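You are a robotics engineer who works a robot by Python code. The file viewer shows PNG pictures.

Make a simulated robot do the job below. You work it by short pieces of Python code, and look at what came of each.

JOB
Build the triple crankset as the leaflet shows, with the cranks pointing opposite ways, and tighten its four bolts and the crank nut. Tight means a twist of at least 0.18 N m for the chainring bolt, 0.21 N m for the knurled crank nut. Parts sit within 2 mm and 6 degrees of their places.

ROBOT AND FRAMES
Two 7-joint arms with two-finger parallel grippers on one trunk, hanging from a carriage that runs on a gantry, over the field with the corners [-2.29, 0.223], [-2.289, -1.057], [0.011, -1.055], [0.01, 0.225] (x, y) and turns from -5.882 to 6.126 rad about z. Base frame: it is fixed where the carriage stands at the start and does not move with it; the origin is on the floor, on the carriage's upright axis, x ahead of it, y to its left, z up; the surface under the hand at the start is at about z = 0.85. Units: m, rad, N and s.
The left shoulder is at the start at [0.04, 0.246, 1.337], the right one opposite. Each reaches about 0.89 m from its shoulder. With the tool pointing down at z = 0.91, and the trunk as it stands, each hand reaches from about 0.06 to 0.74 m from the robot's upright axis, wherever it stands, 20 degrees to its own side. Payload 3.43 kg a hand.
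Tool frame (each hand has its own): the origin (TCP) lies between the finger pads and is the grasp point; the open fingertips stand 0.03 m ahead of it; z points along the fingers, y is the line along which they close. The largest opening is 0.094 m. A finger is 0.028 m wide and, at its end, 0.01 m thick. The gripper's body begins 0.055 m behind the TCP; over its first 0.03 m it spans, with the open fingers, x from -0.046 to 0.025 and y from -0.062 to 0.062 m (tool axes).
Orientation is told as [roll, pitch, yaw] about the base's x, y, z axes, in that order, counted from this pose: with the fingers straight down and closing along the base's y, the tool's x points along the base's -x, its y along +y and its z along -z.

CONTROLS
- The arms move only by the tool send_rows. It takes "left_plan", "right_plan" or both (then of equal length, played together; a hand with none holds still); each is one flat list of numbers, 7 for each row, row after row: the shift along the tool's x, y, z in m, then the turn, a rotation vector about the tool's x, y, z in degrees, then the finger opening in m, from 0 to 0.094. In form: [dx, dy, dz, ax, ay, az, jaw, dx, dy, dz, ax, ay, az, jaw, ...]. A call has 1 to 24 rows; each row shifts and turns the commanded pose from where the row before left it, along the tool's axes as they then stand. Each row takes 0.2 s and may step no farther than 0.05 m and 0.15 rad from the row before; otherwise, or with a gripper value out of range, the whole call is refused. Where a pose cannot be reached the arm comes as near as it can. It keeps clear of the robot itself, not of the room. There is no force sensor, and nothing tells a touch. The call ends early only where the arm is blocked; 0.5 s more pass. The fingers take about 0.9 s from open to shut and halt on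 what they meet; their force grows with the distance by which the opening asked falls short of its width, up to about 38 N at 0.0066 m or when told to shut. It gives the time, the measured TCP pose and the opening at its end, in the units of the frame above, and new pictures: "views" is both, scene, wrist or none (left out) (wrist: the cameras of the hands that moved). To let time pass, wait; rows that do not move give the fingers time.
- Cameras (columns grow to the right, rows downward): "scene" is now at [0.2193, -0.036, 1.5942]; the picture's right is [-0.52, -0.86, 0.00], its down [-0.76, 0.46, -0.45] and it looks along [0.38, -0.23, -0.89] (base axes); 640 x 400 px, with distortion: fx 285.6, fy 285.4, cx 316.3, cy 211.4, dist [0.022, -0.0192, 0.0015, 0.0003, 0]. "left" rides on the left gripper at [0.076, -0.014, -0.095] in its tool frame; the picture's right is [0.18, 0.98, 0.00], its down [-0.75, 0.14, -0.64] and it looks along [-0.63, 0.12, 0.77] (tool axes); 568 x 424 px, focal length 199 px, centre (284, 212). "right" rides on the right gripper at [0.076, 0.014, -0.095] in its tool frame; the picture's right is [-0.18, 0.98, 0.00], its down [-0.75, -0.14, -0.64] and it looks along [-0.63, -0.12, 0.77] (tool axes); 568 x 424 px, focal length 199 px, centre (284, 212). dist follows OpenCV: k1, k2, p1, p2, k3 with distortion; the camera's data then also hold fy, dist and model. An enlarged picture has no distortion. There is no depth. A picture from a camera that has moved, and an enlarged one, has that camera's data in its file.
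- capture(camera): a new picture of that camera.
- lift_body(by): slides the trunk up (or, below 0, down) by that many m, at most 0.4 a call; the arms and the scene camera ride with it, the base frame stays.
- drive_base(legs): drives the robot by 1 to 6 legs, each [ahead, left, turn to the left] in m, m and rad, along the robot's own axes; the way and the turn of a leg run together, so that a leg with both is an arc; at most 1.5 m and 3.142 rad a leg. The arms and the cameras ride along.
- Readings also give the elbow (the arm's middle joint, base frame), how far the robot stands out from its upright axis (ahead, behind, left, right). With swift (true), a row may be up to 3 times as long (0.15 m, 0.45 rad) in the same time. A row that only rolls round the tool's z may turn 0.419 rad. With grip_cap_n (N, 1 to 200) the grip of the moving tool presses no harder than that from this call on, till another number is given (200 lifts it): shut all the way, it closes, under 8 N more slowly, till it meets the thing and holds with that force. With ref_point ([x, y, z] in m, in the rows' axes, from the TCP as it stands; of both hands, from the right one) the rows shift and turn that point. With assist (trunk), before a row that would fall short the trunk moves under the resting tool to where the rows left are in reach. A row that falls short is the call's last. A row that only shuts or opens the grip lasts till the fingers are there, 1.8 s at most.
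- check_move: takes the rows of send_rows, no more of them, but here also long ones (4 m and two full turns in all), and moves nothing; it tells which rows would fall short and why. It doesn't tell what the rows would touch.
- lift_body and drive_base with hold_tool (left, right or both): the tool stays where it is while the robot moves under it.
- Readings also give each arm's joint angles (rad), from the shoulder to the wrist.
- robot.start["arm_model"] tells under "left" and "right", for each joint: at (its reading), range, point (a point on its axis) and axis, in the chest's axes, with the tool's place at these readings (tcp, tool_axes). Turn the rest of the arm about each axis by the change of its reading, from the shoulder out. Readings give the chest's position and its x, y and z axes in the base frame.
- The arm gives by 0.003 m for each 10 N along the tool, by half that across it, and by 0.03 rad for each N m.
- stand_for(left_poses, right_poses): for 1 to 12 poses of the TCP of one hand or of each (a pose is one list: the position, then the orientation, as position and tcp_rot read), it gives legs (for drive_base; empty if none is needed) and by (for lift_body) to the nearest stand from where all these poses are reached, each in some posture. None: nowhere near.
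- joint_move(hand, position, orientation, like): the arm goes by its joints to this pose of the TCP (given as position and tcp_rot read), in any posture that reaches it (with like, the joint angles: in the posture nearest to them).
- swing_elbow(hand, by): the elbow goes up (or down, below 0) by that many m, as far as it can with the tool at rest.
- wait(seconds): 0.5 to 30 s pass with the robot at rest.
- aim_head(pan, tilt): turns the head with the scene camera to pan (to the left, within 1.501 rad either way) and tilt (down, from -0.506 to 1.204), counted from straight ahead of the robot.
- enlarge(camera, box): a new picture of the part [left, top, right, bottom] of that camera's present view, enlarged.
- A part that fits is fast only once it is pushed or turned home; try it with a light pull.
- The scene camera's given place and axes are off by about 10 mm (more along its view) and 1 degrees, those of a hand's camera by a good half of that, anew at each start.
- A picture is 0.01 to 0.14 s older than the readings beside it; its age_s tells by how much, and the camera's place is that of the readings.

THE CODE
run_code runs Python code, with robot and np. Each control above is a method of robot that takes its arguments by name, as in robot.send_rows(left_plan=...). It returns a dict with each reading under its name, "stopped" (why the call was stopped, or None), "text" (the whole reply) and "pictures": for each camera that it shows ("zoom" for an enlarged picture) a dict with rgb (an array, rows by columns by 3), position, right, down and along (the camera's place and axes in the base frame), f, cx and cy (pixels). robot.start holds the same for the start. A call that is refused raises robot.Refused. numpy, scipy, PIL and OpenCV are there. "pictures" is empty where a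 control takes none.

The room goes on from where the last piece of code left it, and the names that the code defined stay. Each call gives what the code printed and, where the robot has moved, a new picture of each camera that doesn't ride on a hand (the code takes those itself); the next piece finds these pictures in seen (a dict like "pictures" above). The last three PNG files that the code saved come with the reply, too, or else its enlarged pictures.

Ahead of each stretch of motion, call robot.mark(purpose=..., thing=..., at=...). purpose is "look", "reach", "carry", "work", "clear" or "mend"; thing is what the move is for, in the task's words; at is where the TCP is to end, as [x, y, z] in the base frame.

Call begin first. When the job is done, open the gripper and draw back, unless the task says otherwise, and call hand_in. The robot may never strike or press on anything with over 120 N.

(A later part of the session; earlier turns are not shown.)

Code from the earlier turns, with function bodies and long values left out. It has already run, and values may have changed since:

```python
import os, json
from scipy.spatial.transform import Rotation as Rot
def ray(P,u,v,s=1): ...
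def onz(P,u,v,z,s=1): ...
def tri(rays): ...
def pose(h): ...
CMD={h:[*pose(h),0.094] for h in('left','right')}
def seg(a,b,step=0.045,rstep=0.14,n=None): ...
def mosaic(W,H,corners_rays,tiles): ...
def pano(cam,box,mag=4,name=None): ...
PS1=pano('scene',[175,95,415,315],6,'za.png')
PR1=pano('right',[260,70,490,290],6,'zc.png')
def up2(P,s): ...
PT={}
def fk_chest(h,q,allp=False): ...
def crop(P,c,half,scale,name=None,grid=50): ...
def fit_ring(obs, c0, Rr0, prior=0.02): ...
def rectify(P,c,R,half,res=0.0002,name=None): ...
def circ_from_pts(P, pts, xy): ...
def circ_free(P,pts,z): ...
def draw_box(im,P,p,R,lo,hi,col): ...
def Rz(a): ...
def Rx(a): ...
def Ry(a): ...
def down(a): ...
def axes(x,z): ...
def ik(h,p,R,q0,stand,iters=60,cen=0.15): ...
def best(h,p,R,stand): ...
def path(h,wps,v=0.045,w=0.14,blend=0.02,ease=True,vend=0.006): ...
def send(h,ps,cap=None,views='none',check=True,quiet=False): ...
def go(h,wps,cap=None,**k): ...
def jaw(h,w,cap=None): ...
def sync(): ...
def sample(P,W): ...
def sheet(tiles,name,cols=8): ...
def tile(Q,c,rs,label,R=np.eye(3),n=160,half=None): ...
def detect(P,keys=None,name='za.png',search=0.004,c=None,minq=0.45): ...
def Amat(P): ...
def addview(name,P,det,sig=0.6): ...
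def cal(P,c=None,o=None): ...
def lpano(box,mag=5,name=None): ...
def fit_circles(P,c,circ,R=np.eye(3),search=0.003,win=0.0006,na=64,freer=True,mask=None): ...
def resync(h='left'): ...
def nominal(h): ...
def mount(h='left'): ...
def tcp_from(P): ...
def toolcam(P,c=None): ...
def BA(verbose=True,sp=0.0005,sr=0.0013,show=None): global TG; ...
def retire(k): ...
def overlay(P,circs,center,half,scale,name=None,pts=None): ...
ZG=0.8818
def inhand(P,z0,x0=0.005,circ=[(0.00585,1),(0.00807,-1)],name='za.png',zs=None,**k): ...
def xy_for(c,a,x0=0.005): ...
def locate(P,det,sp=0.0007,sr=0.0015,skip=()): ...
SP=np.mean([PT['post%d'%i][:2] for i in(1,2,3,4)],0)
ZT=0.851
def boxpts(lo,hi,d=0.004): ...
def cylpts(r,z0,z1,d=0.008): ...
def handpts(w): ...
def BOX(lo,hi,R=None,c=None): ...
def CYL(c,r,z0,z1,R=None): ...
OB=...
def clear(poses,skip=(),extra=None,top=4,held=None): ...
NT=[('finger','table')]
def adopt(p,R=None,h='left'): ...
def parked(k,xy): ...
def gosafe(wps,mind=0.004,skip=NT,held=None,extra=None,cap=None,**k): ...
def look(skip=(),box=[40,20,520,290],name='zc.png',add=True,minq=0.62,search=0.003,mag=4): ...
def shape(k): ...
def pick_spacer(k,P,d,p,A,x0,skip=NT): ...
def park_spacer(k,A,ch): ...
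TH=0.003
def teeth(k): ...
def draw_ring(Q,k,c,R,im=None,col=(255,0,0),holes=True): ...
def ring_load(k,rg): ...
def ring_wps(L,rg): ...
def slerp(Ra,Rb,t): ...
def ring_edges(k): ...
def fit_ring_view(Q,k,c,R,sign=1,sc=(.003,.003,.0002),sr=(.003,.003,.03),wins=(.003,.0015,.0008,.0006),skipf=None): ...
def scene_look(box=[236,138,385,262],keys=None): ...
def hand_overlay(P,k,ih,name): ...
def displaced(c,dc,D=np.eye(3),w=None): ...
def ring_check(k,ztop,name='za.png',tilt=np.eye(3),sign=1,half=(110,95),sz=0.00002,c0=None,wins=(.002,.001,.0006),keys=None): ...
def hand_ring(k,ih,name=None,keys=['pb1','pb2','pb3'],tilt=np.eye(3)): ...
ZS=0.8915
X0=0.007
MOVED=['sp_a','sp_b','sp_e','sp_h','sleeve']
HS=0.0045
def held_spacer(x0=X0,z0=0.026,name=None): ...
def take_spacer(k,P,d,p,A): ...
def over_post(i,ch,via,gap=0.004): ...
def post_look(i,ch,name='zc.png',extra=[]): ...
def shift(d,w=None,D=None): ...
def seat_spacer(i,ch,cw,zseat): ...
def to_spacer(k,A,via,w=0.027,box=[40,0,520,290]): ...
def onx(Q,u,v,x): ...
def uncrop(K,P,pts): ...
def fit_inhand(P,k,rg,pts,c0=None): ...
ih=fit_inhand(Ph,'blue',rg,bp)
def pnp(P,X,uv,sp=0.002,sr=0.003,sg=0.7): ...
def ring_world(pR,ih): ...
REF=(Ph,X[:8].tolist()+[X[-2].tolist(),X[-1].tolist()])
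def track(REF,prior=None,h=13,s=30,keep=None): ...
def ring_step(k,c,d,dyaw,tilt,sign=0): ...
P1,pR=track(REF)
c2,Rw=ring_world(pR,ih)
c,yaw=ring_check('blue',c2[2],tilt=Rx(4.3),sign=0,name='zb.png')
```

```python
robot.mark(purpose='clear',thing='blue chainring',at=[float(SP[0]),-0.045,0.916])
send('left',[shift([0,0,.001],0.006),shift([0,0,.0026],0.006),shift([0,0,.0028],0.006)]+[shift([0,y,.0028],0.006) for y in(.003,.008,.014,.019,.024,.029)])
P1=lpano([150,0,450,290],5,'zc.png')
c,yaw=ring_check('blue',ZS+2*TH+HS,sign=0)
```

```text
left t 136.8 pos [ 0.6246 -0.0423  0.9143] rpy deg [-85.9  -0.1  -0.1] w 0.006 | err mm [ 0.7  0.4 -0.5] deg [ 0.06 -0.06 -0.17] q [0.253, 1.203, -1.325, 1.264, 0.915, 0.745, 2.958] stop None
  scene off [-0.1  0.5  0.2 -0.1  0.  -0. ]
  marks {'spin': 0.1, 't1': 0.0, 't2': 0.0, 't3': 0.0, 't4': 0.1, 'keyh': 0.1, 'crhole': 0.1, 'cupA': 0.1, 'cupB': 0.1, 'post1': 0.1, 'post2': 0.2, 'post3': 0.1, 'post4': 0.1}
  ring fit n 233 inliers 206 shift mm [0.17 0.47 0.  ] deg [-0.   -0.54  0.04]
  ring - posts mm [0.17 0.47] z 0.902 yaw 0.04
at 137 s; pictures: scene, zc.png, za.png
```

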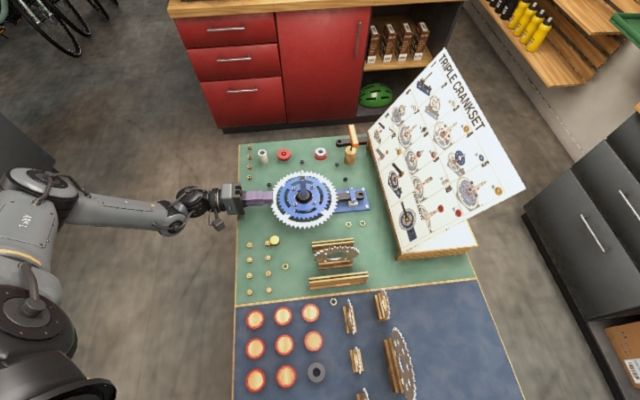

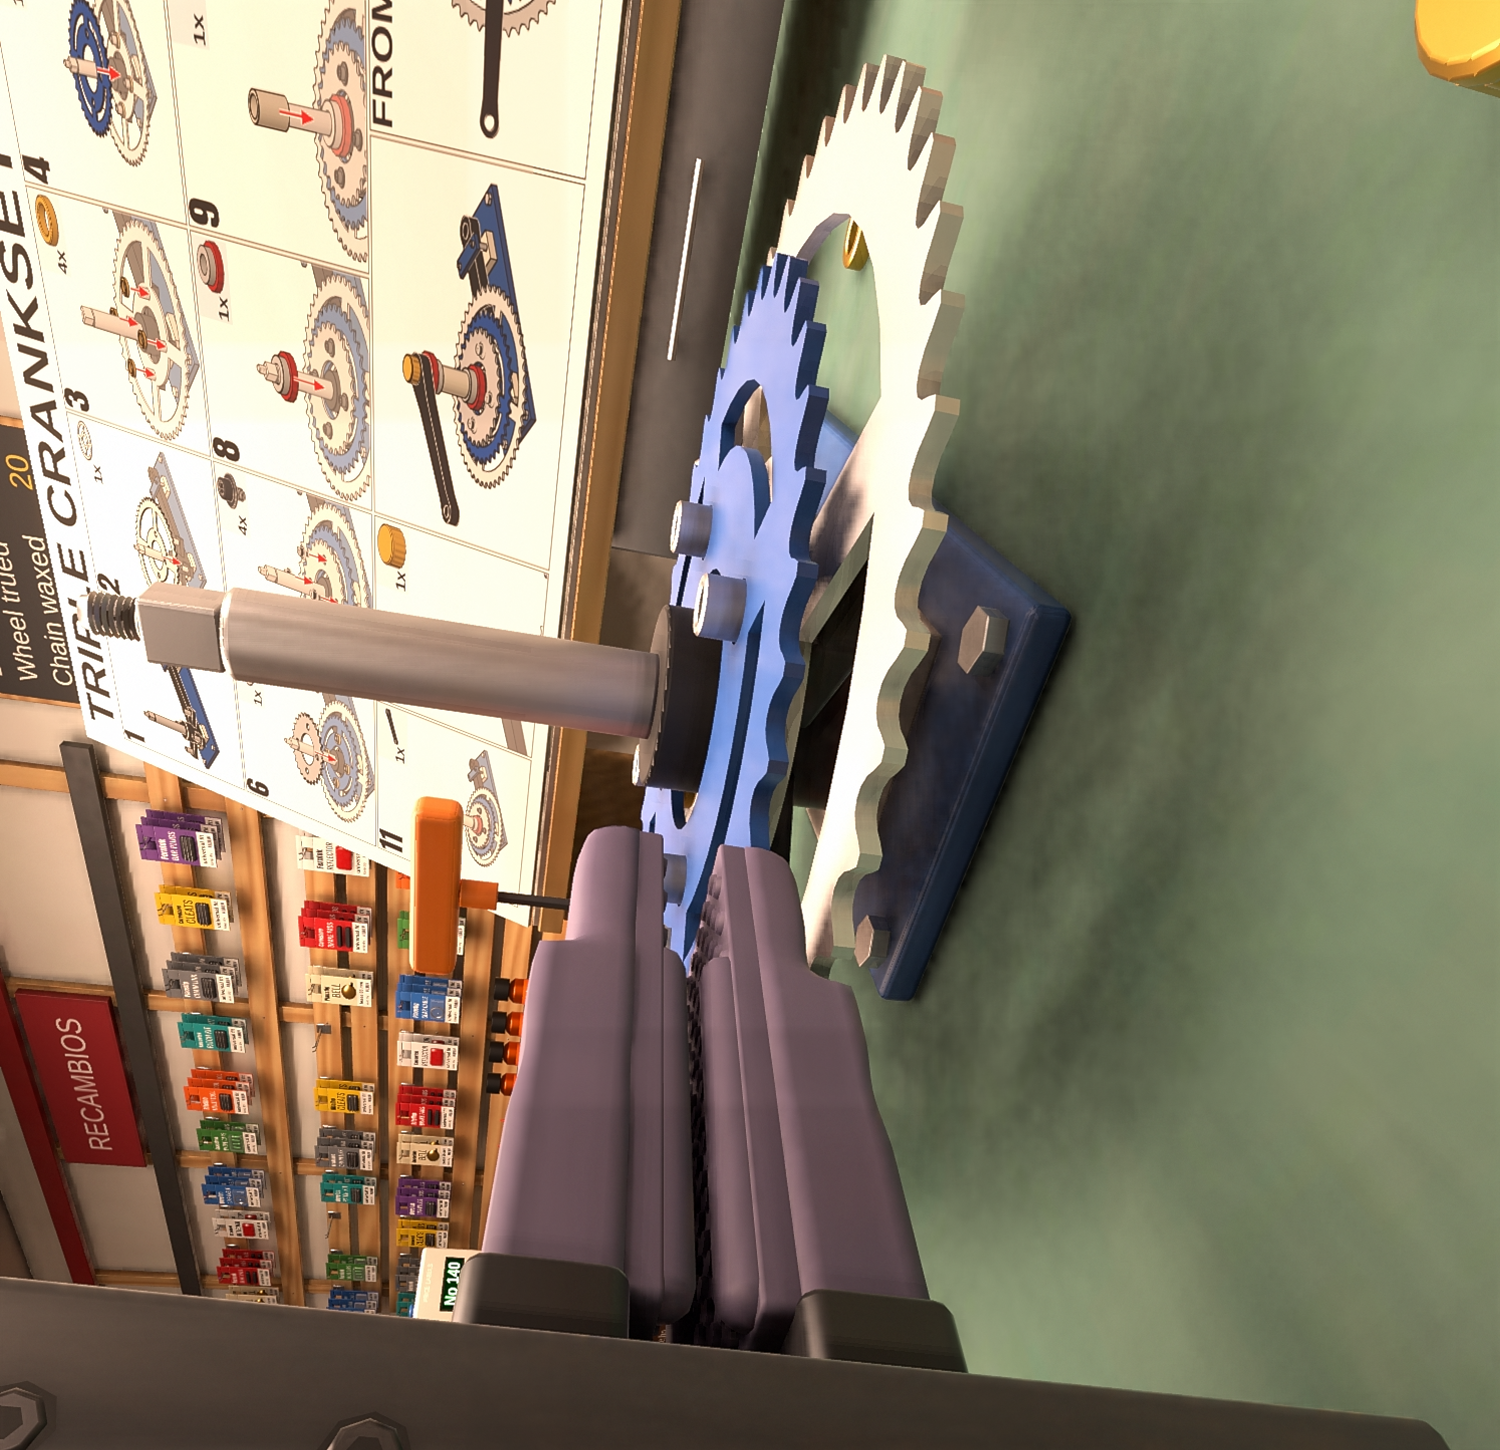

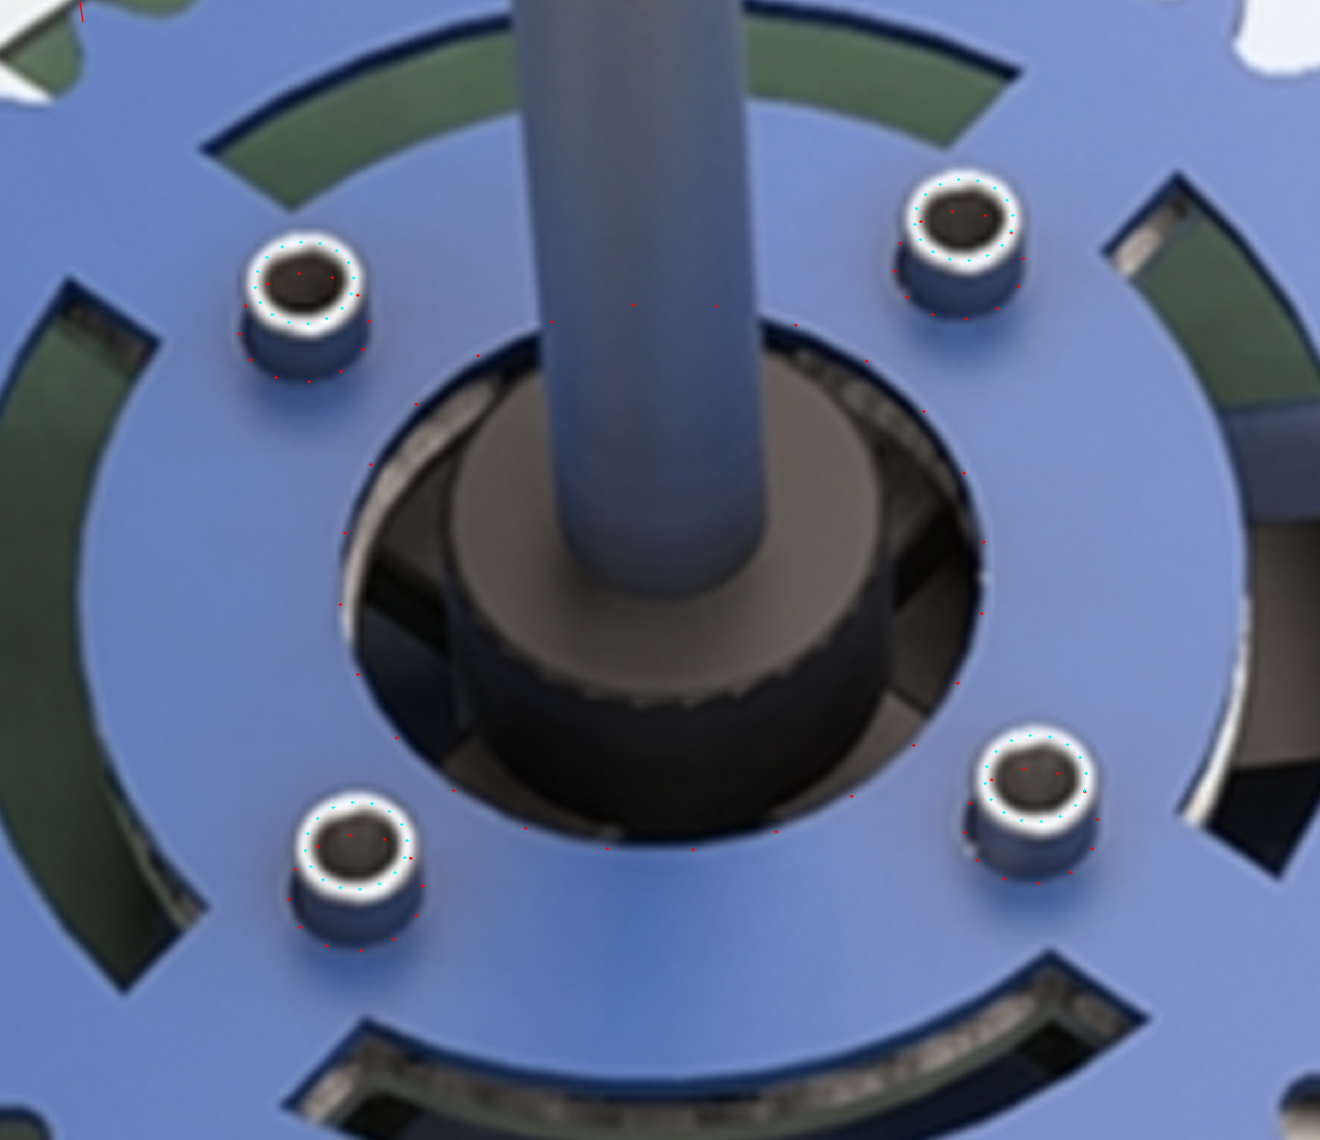

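```python
ZB=ZS+2*TH+HS
OB['blueseat']=CYL(SP,.075,ZB-TH,ZB)
Sg=pano('scene',[290,270,420,400],6,'za.png');Qg=cal(Sg)
QR=cal(PR1)
print('sprocket1 ends',tri([ray(cal(PS1),1105,1029),ray(QR,455,218)]),'sprocket2',tri([ray(cal(PS1),1254,893),ray(QR,195,333)]))
print('red ring',onz(cal(PS1),927,1193,0.86),onz(cal(PS1),876,1193,0.86))
OB['spr1stand']=BOX([.25,-.252,ZT],[.317,-.228,.878]);OB['spr1']=CYL(np.array([.284,-.24,.897]),.044,-.003,.003,R=Rx(90))
OB['spr2stand']=BOX([.27,-.335,ZT],[.331,-.308,.895]);OB['spr2']=CYL(np.array([.30,-.321,.91]),.04,-.003,.003,R=Rx(90))
OB['spr3']=BOX([.12,-.335,ZT],[.262,-.305,1.0]);OB['red']=CYL([.302,-.143],.025,ZT,.865)
OB['bigstand']=BOX([.366,-.303,ZT],[.393,-.148,.889])
for a in range(-135,181,15): print(a,end='');clear([(np.r_[xy_for(PT['sp_g'],a,X0),ZG],down(a),.026)],NT+['sp_g'],top=2)
for k,As in(('sp_a',(70,90,110,130)),('sp_b',(70,90,110,-90)),('sp_f',(0,20,45,110,-70))):
    for a in As: print(k,a,end='');clear([(np.r_[xy_for(PT[k],a,X0),ZG],down(a),.026)],NT+[k],top=2)
```

```text
sprocket1 ends (array([ 0.3212, -0.2389,  0.9046]), [0.0001, 0.0001]) sprocket2 (array([ 0.3337, -0.3197,  0.9234]), [0.0004, 0.0004])
red ring [ 0.3091 -0.147   0.86  ] [ 0.3202 -0.1287  0.86  ]
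-135  clearance mm: finger/bigstand 0.8@0, finger/red 15.6@0
-120  clearance mm: finger/bigstand 0.6@0, finger/red 12.5@0
-105  clearance mm: finger/bigstand 2.8@0, finger/red 13.3@0
-90  clearance mm: finger/bigstand 7.2@0, body/spr1 11.4@0
-75  clearance mm: body/spr1 -0.4@0, finger/bigstand 6.4@0
-60  clearance mm: body/spr1 -1.2@0, finger/spr1stand 3.0@0
-45  clearance mm: body/spr1 -0.5@0, finger/spr1stand 0.7@0
-30  clearance mm: body/spr1 -1.8@0, finger/spr1stand 0.8@0
-15  clearance mm: body/spr1 -2.1@0, finger/spr1stand -0.0@0
0  clearance mm: finger/spr1stand -3.1@0, body/spr1 -0.2@0
15  clearance mm: finger/spr1 -2.8@0, bump/spr1 -2.2@0
30  clearance mm: bump/spr1 -2.5@0, finger/spr1 -1.6@0
45  clearance mm: bump/spr1 -1.6@0, finger/spr1 2.1@0
60  clearance mm: bump/spr1 -2.7@0, finger/spr1 6.3@0
75  clearance mm: bump/spr1 -2.1@0, body/spr1 3.9@0
90  clearance mm: body/spr1 -2.2@0, bump/spr1 -0.3@0
105  clearance mm: finger/spr1stand -5.2@0, body/spr1 -1.2@0
120  clearance mm: finger/spr1 -2.2@0, finger/spr1stand -1.8@0
135  clearance mm: finger/spr1 -2.0@0, body/spr1 -0.5@0
150  clearance mm: body/spr1 -1.7@0, finger/spr1 -1.0@0
165  clearance mm: finger/spr1stand -0.0@0, body/spr1 1.1@0
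180  clearance mm: finger/spr1 1.7@0, body/spr1 5.8@0
sp_a 70  clearance mm: bump/board 7.7@0, bump/easel 9.8@0
sp_a 90  clearance mm: bump/easel 12.0@0, bump/board 13.2@0
sp_a 110  clearance mm: bump/board 7.7@0, bump/easel 9.8@0
sp_a 130  clearance mm: bump/board 8.5@0, finger/plate 9.4@0
sp_b 70  clearance mm: finger/sp_a 11.9@0, finger/plate 16.3@0
sp_b 90  clearance mm: finger/plate 17.2@0, finger/sp_a 17.9@0
sp_b 110  clearance mm: finger/plate 11.5@0, finger/sp_a 11.9@0
sp_b -90  clearance mm: finger/bigseat 14.4@0, finger/plate 17.2@0
sp_f 0  clearance mm: finger/pB3 13.2@0, finger/pB2 22.3@0
sp_f 20  clearance mm: finger/pB3 15.6@0, body/small 22.3@0
sp_f 45  clearance mm: finger/pB3 15.6@0, bump/small 21.7@0
sp_f 110  clearance mm: bump/small 17.3@0, finger/pB2 23.9@0
sp_f -70  clearance mm: finger/pB2 13.8@0, finger/pB3 21.4@0
at 137 s; pictures: za.png
```

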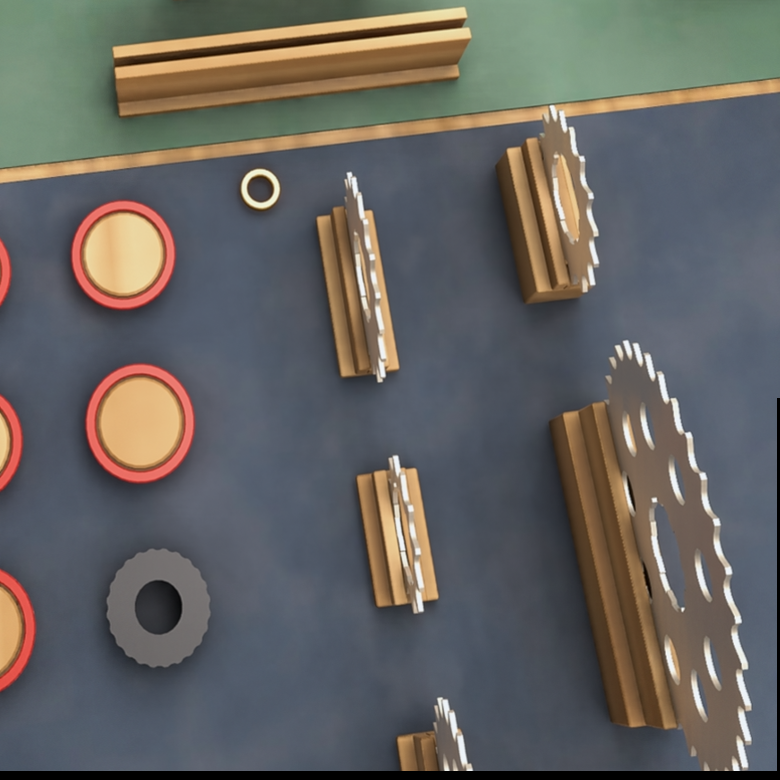

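```python
adopt(CMD['left'][0]+[0,-0.0015,0.0003])
p0,Rt,_=CMD['left'];A=110;k='sp_f';tg=xy_for(PT[k],A,X0)
robot.mark(purpose='reach',thing='spacer',at=[*tg.tolist(),ZG])
wps=[(p0+[0,0.012,0.012],Rt,0.01),(p0+[-0.04,0.01,0.055],slerp(Rt,down(A),0.25),0.016),([tg[0]+0.02,tg[1]+0.015,0.975],slerp(Rt,down(A),0.85),0.026),([*tg,0.94],down(A),0.027),([*tg,0.9],down(A),0.027)]
gosafe(wps,blend=0.015)
P,d,p,R=look(box=[40,0,540,290],skip=MOVED,search=0.004,add=False,name=None)
PT[k]=onz(cal(P),*d[k],PT[k][2]);print(PT[k]);os.remove('za.png')
ch=take_spacer(k,P,d,p,A)
over_post(4,ch,[([0.47,-0.11,0.975],down(118),0),([0.57,-0.20,0.985],down(138),0),([0.635,-0.21,0.982],down(152),0)])
ch2=held_spacer();P,p,R,cw=post_look(4,ch);os.remove('za.png')
```

```text
clearance mm: finger/bigseat 8.1@0, finger/sp_f 14.9@35, finger/blueseat 16.8@0, bump/small 24.0@35
left t 140.7 pos [ 0.4379 -0.0953  0.8985] rpy deg [  0.2  -0.1 -70. ] w 0.0262 | err mm [-0.7  2.2 -1.5] deg [-0.03 -0.25  0.04] q [1.077, 1.002, -1.545, 2.021, -1.321, -0.41, 2.182] stop None
sp_f [-0.8  0.3] [5.8  8.02] q0.85 | 
  true tcp [ 0.4385 -0.0964  0.899 ] - cmd mm [-0.03  1.12 -1.03] deg [ 0.01 -0.22  0.07] n 1
[ 0.4361 -0.0909  0.856 ]
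  clearance mm: bump/small 17.3@5, finger/pB2 23.0@0, finger/pB3 34.3@0, finger/bigstand 35.7@5
left t 141.7 pos [ 0.4389 -0.0961  0.8821] rpy deg [  0.2  -0.1 -70. ] w 0.0262 | err mm [0.4 1.4 0.5] deg [-0.03 -0.25  0.04] q [1.044, 0.99, -1.555, 1.983, -1.278, -0.433, 2.143] stop None
left t 143.0 pos [ 0.439 -0.096  0.882] rpy deg [  0.2  -0.1 -70. ] w 0.0161 | err mm [0.5 1.5 0.4] deg [-0.03 -0.25  0.04] q [1.044, 0.99, -1.555, 1.983, -1.278, -0.433, 2.143] stop None
  held [ 0.0055 -0.0003  0.0253] q 0.87 [5.86 8.02]
  clearance mm: body/spindle 6.5@22, finger/spindle 7.8@16, finger/hub 9.2@25, body/thread 10.5@19
left t 146.1 pos [ 0.6558 -0.1882  0.9423] rpy deg [  0.   -0.2 -24.3] w 0.0161 | err mm [ 0.1  0.8 -0.5] deg [-0.09 -0.21 -0.25] q [1.529, 0.737, -1.943, 1.189, -1.183, 0.112, 2.496] stop None
  held [ 0.0054 -0.0002  0.0256] q 0.91 [5.86 8.02]
post1 [-0.9 -0.6] [3.29 4.81] q0.74 | post2 [-0.6 -0.8] [3.36 4.77] q0.77 | post3 [-0.4 -0.3] [3.57 4.57] q0.84 | 
  true tcp [ 0.6547 -0.1887  0.9432] - cmd mm [-0.93  0.26  0.37] deg [-0.03 -0.11 -0.34] n 3
  spacer - post mm [-0.86  0.28] gap 4.36
at 146 s; pictures: scene, zc.png, zb.png
```

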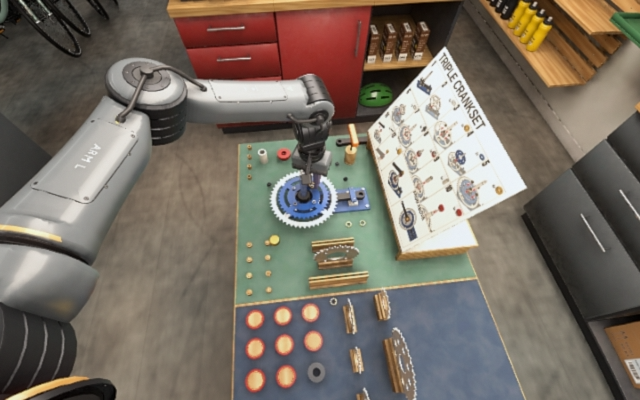

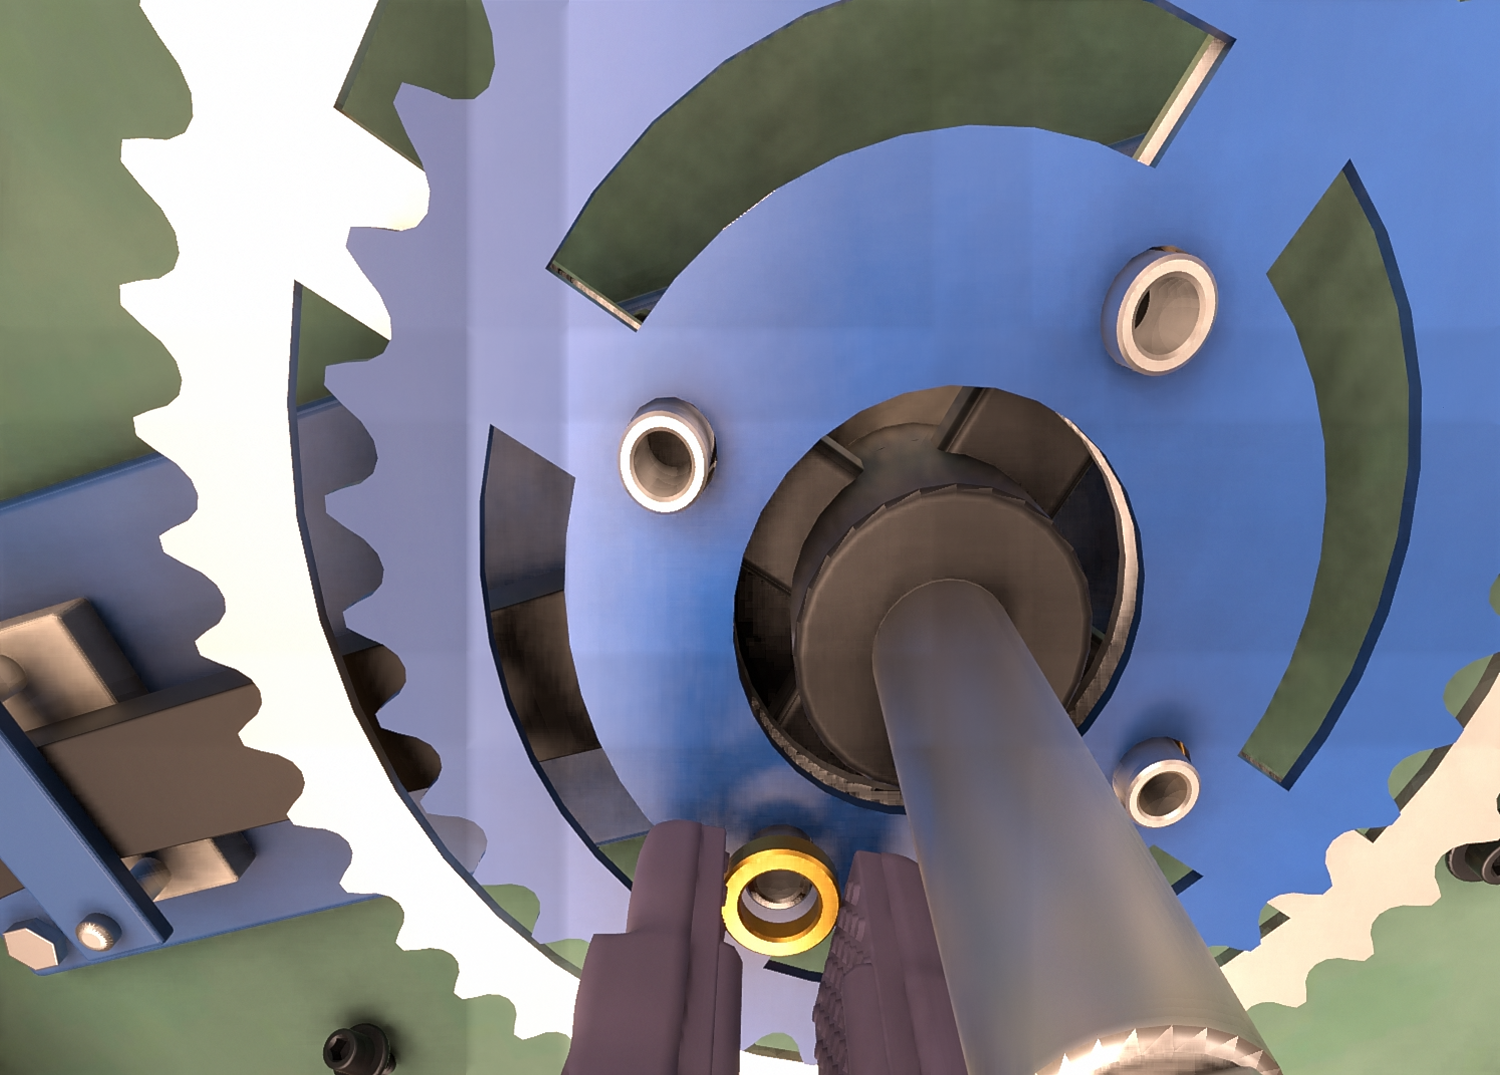

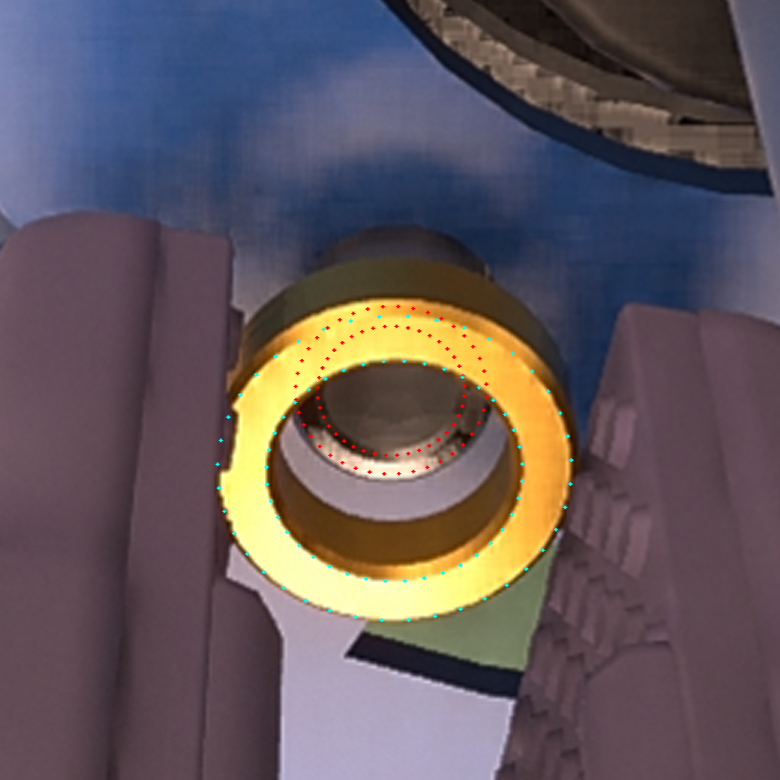

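```python
import inspect, os
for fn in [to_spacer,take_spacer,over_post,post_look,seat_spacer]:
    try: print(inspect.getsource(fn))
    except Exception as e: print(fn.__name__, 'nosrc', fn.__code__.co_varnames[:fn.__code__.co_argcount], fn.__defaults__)
seat_spacer(4,ch,cw,ZB)
```

```text
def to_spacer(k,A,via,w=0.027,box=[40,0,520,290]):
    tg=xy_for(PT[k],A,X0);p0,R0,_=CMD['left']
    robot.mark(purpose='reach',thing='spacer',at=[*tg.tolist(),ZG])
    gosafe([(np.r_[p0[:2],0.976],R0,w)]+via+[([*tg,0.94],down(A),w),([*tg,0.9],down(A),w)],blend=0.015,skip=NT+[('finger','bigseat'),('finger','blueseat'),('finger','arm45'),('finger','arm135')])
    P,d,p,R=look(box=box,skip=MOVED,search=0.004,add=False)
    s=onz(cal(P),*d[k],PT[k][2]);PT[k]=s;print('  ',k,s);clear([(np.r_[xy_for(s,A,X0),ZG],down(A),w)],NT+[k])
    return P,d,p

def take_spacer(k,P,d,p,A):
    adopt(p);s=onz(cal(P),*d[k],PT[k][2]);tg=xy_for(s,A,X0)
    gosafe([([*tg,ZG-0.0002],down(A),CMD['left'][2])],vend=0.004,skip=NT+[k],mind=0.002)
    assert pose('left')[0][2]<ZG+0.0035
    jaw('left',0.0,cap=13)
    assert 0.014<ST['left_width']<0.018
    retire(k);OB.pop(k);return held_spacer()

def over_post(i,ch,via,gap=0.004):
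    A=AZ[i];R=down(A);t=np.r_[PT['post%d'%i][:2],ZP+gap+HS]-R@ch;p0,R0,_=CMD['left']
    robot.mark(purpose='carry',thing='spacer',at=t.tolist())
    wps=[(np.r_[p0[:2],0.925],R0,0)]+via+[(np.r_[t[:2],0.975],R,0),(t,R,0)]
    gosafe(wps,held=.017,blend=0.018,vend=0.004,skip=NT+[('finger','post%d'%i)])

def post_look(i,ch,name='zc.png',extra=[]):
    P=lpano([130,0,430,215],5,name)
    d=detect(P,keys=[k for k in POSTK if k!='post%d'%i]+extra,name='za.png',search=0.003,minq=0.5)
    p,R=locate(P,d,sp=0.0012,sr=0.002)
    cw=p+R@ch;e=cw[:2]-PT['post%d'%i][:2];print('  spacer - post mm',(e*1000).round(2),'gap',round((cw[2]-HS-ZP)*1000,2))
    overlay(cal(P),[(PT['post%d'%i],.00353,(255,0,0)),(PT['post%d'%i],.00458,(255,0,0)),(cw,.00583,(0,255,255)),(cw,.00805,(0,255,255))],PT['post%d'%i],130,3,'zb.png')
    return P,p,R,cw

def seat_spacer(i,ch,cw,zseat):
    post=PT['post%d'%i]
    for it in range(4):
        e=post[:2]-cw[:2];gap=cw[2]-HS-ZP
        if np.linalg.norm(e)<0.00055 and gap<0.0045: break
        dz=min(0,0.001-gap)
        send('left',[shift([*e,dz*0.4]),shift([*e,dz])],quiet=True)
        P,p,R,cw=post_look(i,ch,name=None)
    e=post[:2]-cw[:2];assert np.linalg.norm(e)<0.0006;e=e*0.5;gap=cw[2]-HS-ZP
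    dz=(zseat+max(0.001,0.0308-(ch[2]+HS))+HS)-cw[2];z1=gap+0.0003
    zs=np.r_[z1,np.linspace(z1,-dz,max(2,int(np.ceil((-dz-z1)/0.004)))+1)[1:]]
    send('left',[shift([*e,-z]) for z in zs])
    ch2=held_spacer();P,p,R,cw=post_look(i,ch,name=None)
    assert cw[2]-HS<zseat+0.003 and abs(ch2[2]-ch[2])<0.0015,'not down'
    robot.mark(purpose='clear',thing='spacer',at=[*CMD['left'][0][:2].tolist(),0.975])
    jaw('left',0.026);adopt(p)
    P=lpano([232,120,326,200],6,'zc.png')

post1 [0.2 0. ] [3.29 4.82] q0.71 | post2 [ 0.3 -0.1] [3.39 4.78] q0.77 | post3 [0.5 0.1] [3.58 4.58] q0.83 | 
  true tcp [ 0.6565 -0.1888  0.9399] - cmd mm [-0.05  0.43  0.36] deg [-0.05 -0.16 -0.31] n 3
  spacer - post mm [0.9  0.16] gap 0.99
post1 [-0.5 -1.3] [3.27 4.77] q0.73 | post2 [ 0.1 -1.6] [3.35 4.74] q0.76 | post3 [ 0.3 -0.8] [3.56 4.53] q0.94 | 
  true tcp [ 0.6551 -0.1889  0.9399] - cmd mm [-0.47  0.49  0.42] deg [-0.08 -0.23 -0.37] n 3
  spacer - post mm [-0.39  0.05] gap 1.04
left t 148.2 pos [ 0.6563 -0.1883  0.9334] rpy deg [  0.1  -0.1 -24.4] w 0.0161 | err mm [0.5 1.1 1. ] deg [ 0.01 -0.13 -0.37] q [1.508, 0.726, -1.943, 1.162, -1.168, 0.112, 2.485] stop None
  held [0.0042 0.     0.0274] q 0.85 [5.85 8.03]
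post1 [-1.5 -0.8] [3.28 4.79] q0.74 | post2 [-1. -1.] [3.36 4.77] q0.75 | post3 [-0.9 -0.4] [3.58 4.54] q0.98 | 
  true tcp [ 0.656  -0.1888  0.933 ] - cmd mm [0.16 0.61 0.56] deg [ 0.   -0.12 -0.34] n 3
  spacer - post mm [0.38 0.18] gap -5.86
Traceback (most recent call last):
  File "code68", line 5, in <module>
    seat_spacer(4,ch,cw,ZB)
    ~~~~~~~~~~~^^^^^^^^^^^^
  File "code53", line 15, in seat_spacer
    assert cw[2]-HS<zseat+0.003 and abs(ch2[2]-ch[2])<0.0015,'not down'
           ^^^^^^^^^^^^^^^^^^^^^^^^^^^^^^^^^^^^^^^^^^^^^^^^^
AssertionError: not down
at 148 s; pictures: scene, za.png, zb.png
```

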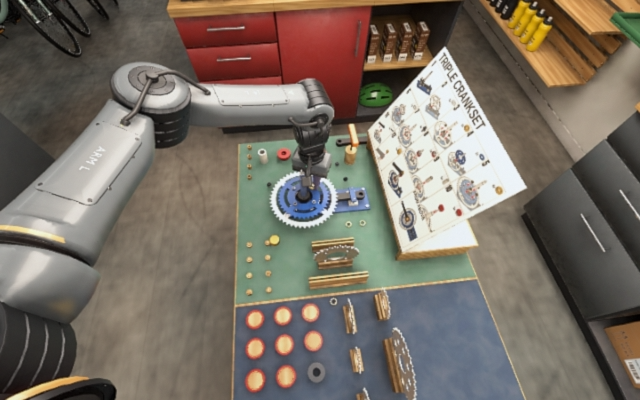

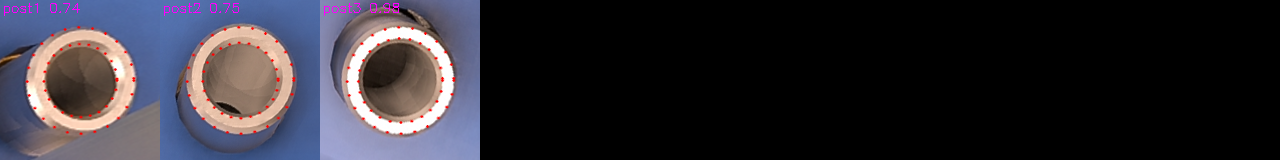

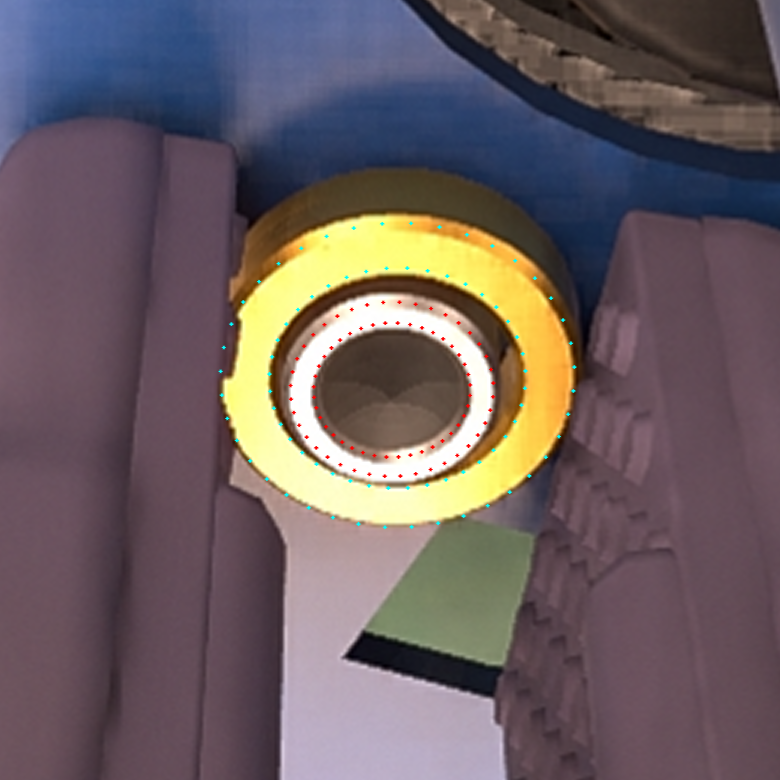

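```python
print(ch); print(CMD['left'], pose('left'))
```

```text
[ 0.0055 -0.0003  0.0253]
[array([ 0.6558, -0.1894,  0.9324]), array([[-0.9132,  0.4074,  0.    ],
       [ 0.4074,  0.9132,  0.    ],
       [ 0.    ,  0.    , -1.    ]]), np.float64(0.0)] (array([ 0.6563, -0.1883,  0.9334]), array([[-0.9106,  0.4132,  0.0022],
       [ 0.4132,  0.9106,  0.0001],
       [-0.002 ,  0.001 , -1.    ]]))
at 148 s; pictures: none, as the robot has not moved
```

```python
robot.mark(purpose='clear',thing='spacer',at=[*CMD['left'][0][:2].tolist(),0.975])
jaw('left',0.026);adopt(np.array([0.656,-0.1888,0.933]))
P=lpano([232,120,326,200],6,'zd.png')
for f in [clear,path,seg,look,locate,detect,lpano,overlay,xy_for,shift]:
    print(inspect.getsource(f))
print(OB); print(PT)
```

```text
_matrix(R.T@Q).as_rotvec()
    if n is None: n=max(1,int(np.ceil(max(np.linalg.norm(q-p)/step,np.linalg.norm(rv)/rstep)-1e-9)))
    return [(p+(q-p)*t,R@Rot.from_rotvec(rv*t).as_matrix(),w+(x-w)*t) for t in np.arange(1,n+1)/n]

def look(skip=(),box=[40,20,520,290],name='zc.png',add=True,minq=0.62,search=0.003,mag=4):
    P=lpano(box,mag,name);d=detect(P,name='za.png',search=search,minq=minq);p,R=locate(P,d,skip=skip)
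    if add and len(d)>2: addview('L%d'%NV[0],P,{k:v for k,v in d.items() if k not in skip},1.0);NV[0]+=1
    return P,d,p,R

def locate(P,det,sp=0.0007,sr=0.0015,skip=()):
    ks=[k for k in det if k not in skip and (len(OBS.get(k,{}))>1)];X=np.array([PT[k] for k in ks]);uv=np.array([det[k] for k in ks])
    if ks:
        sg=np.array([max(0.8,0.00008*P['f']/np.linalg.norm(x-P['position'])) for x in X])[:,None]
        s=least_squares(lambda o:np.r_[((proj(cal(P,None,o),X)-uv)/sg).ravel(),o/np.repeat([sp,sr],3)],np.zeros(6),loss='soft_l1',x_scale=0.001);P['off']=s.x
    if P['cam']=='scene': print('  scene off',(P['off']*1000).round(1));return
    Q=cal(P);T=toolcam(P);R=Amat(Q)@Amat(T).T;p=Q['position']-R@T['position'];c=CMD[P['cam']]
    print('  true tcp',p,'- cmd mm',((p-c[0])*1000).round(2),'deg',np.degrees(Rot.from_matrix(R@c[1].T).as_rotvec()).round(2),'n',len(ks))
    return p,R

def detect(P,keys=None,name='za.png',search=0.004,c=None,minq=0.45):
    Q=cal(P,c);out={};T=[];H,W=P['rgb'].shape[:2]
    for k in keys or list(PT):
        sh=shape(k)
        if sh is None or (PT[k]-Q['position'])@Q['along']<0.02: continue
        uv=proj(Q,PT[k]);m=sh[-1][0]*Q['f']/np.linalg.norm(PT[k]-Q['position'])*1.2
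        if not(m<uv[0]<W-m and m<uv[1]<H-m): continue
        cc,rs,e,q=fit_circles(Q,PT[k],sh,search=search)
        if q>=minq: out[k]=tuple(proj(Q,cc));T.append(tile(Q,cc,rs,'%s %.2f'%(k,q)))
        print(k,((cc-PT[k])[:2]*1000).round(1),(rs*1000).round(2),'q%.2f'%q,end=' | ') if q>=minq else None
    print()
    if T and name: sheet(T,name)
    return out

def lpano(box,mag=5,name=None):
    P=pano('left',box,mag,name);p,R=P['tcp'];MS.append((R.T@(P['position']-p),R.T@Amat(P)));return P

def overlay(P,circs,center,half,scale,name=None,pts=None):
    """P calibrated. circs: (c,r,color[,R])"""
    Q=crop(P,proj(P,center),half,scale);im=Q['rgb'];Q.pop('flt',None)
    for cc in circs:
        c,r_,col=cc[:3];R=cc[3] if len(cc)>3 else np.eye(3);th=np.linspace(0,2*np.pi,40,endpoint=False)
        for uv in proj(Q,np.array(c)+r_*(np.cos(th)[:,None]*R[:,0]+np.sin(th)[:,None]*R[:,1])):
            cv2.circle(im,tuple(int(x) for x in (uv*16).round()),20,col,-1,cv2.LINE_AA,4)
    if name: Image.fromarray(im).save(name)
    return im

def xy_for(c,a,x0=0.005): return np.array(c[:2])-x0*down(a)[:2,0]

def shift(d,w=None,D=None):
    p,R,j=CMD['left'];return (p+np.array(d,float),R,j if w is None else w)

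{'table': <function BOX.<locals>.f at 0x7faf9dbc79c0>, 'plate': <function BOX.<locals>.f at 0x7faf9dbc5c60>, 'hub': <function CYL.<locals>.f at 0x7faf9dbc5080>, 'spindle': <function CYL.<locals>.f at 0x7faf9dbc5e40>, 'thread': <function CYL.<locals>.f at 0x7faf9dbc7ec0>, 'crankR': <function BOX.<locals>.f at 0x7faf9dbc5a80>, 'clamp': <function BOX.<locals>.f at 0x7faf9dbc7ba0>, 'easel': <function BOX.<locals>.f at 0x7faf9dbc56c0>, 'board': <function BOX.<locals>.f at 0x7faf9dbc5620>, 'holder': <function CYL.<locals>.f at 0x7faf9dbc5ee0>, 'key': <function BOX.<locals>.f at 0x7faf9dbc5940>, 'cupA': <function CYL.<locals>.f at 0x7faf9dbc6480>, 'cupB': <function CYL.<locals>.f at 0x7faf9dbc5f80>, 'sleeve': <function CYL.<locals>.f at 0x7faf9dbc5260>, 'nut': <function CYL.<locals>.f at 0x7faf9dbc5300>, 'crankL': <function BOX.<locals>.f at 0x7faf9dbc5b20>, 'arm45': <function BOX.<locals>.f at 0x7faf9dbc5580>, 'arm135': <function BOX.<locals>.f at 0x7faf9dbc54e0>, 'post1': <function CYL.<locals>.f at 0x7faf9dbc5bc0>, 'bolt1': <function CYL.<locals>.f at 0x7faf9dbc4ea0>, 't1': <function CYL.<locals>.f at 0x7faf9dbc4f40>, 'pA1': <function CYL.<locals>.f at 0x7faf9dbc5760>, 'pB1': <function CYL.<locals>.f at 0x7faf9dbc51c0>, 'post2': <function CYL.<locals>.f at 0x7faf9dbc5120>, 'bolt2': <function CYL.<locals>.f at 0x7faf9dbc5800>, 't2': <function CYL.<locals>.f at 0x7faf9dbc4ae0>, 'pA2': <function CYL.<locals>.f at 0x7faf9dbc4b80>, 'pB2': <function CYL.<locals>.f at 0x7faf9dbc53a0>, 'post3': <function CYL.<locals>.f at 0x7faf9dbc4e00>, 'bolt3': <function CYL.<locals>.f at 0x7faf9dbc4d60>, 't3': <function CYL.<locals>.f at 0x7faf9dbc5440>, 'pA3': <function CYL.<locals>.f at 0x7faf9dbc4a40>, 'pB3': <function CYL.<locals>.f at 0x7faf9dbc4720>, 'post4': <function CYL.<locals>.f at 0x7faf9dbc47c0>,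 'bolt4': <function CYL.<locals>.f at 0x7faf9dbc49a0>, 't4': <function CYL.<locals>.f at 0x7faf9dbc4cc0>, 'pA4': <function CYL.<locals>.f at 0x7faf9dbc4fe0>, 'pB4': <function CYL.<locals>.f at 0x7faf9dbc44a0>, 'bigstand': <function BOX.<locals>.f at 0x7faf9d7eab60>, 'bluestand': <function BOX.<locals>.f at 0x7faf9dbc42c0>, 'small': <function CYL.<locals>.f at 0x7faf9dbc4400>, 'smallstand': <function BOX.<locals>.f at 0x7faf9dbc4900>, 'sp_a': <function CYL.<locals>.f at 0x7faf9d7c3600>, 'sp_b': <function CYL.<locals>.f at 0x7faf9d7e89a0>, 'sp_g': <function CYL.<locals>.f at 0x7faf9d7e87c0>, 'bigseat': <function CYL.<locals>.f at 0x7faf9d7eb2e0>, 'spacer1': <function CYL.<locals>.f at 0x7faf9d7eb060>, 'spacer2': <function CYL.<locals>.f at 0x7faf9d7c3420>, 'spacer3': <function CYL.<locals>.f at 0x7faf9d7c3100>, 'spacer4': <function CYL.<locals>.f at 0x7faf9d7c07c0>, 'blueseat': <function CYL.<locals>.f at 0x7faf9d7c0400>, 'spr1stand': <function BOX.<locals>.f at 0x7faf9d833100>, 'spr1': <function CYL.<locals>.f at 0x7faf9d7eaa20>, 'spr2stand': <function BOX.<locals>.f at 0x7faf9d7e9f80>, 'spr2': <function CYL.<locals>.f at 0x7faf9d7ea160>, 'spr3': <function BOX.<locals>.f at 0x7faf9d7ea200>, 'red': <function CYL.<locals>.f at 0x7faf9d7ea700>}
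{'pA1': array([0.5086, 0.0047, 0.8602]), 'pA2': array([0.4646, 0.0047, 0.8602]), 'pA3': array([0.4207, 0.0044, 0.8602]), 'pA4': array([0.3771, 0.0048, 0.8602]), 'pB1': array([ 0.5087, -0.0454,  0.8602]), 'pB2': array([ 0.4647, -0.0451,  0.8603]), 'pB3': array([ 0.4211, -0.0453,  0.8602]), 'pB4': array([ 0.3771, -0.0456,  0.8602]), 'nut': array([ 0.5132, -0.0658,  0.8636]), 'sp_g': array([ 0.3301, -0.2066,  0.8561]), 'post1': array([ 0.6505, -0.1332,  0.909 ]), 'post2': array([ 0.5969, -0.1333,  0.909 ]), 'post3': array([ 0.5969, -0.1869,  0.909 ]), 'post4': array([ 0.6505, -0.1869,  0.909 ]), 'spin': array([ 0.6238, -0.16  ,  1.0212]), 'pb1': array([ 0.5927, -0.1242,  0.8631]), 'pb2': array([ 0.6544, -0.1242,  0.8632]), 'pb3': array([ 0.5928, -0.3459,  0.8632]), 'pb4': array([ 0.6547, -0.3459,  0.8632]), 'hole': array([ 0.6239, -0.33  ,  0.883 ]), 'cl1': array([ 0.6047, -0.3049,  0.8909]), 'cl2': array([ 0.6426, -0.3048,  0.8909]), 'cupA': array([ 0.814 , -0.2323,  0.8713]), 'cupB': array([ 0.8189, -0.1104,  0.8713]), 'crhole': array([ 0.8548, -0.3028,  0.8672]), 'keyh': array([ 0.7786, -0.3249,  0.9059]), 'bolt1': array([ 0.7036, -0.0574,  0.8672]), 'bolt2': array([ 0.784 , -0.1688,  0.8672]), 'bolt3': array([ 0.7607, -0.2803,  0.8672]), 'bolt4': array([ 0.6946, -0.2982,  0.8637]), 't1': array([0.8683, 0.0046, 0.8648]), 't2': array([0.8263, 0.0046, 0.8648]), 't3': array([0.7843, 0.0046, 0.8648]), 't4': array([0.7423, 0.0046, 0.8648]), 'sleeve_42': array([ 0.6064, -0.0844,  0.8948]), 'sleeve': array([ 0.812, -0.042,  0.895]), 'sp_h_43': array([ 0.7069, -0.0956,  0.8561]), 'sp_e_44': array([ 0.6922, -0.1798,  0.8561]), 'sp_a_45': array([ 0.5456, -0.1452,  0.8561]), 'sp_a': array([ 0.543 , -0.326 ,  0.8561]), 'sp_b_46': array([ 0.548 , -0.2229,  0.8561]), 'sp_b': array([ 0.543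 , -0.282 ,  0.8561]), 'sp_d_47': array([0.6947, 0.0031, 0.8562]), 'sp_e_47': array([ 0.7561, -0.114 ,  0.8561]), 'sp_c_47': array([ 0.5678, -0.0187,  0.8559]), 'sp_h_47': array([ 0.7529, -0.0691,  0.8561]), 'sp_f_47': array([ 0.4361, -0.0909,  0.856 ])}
at 149 s; pictures: scene, zd.png
```

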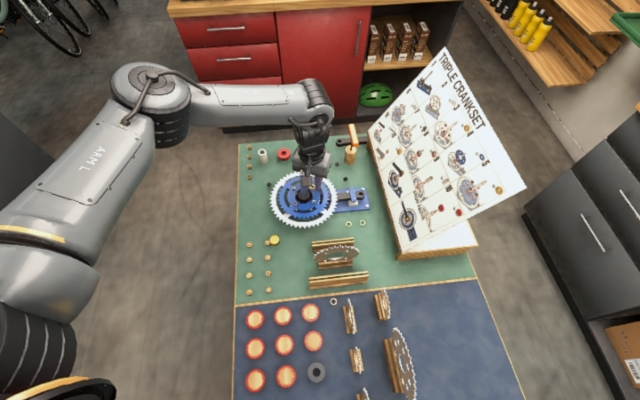

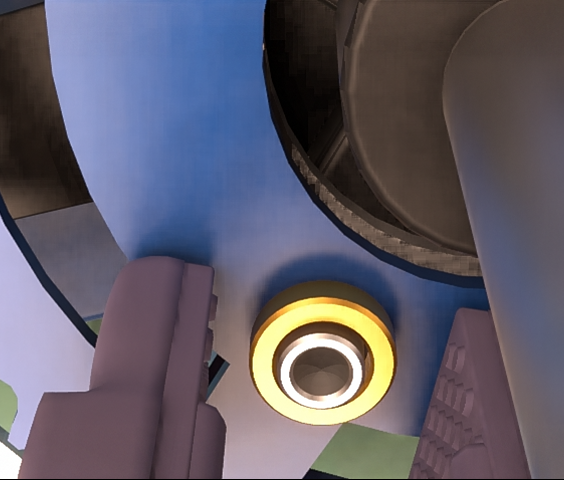

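```python
src=inspect.getsource(seat_spacer).replace("abs(ch2[2]-ch[2])<0.0015","slip(ch,ch2)<0.001")
def slip(a,b):
    o=np.array([0.076,-0.014,-0.095]);u=(a-o)/np.linalg.norm(a-o);v=b-o
    return np.linalg.norm(v-u*(v@u))
exec(src)
OB['spacer4b']=CYL(*CYLARGS) if False else OB['spacer4']
P,d,p=to_spacer('sp_b',92,[([0.635,-0.235,0.98],down(135),0.027)])
```

```text
  clearance mm: body/spindle 6.8@0, finger/post4 8.1@0, finger/hub 9.2@0, body/thread 11.3@0
left t 151.8 pos [ 0.5433 -0.2899  0.8989] rpy deg [  0.1   0.  -87.9] w 0.0261 | err mm [ 0.1 -0.9 -1.1] deg [ 0.   -0.11  0.11] q [1.515, 0.428, -2.082, 1.189, -1.054, 0.141, 1.717] stop None
hole [ 0.8 -0.1] [6.8] q0.97 | sp_a [-1.2  3.1] [5.82 8.05] q0.80 | sp_b [-0.8  0.2] [5.86 8.05] q0.86 | 
  true tcp [ 0.5419 -0.2906  0.9002] - cmd mm [-1.33 -1.63  0.17] deg [ 0.18 -0.07  0.05] n 1
   sp_b [ 0.5416 -0.2818  0.8561]
  clearance mm: finger/plate 17.3@0, finger/sp_a 18.2@0, finger/bluestand 18.8@0, finger/clamp 26.1@0
at 152 s; pictures: scene, zc.png, za.png
```

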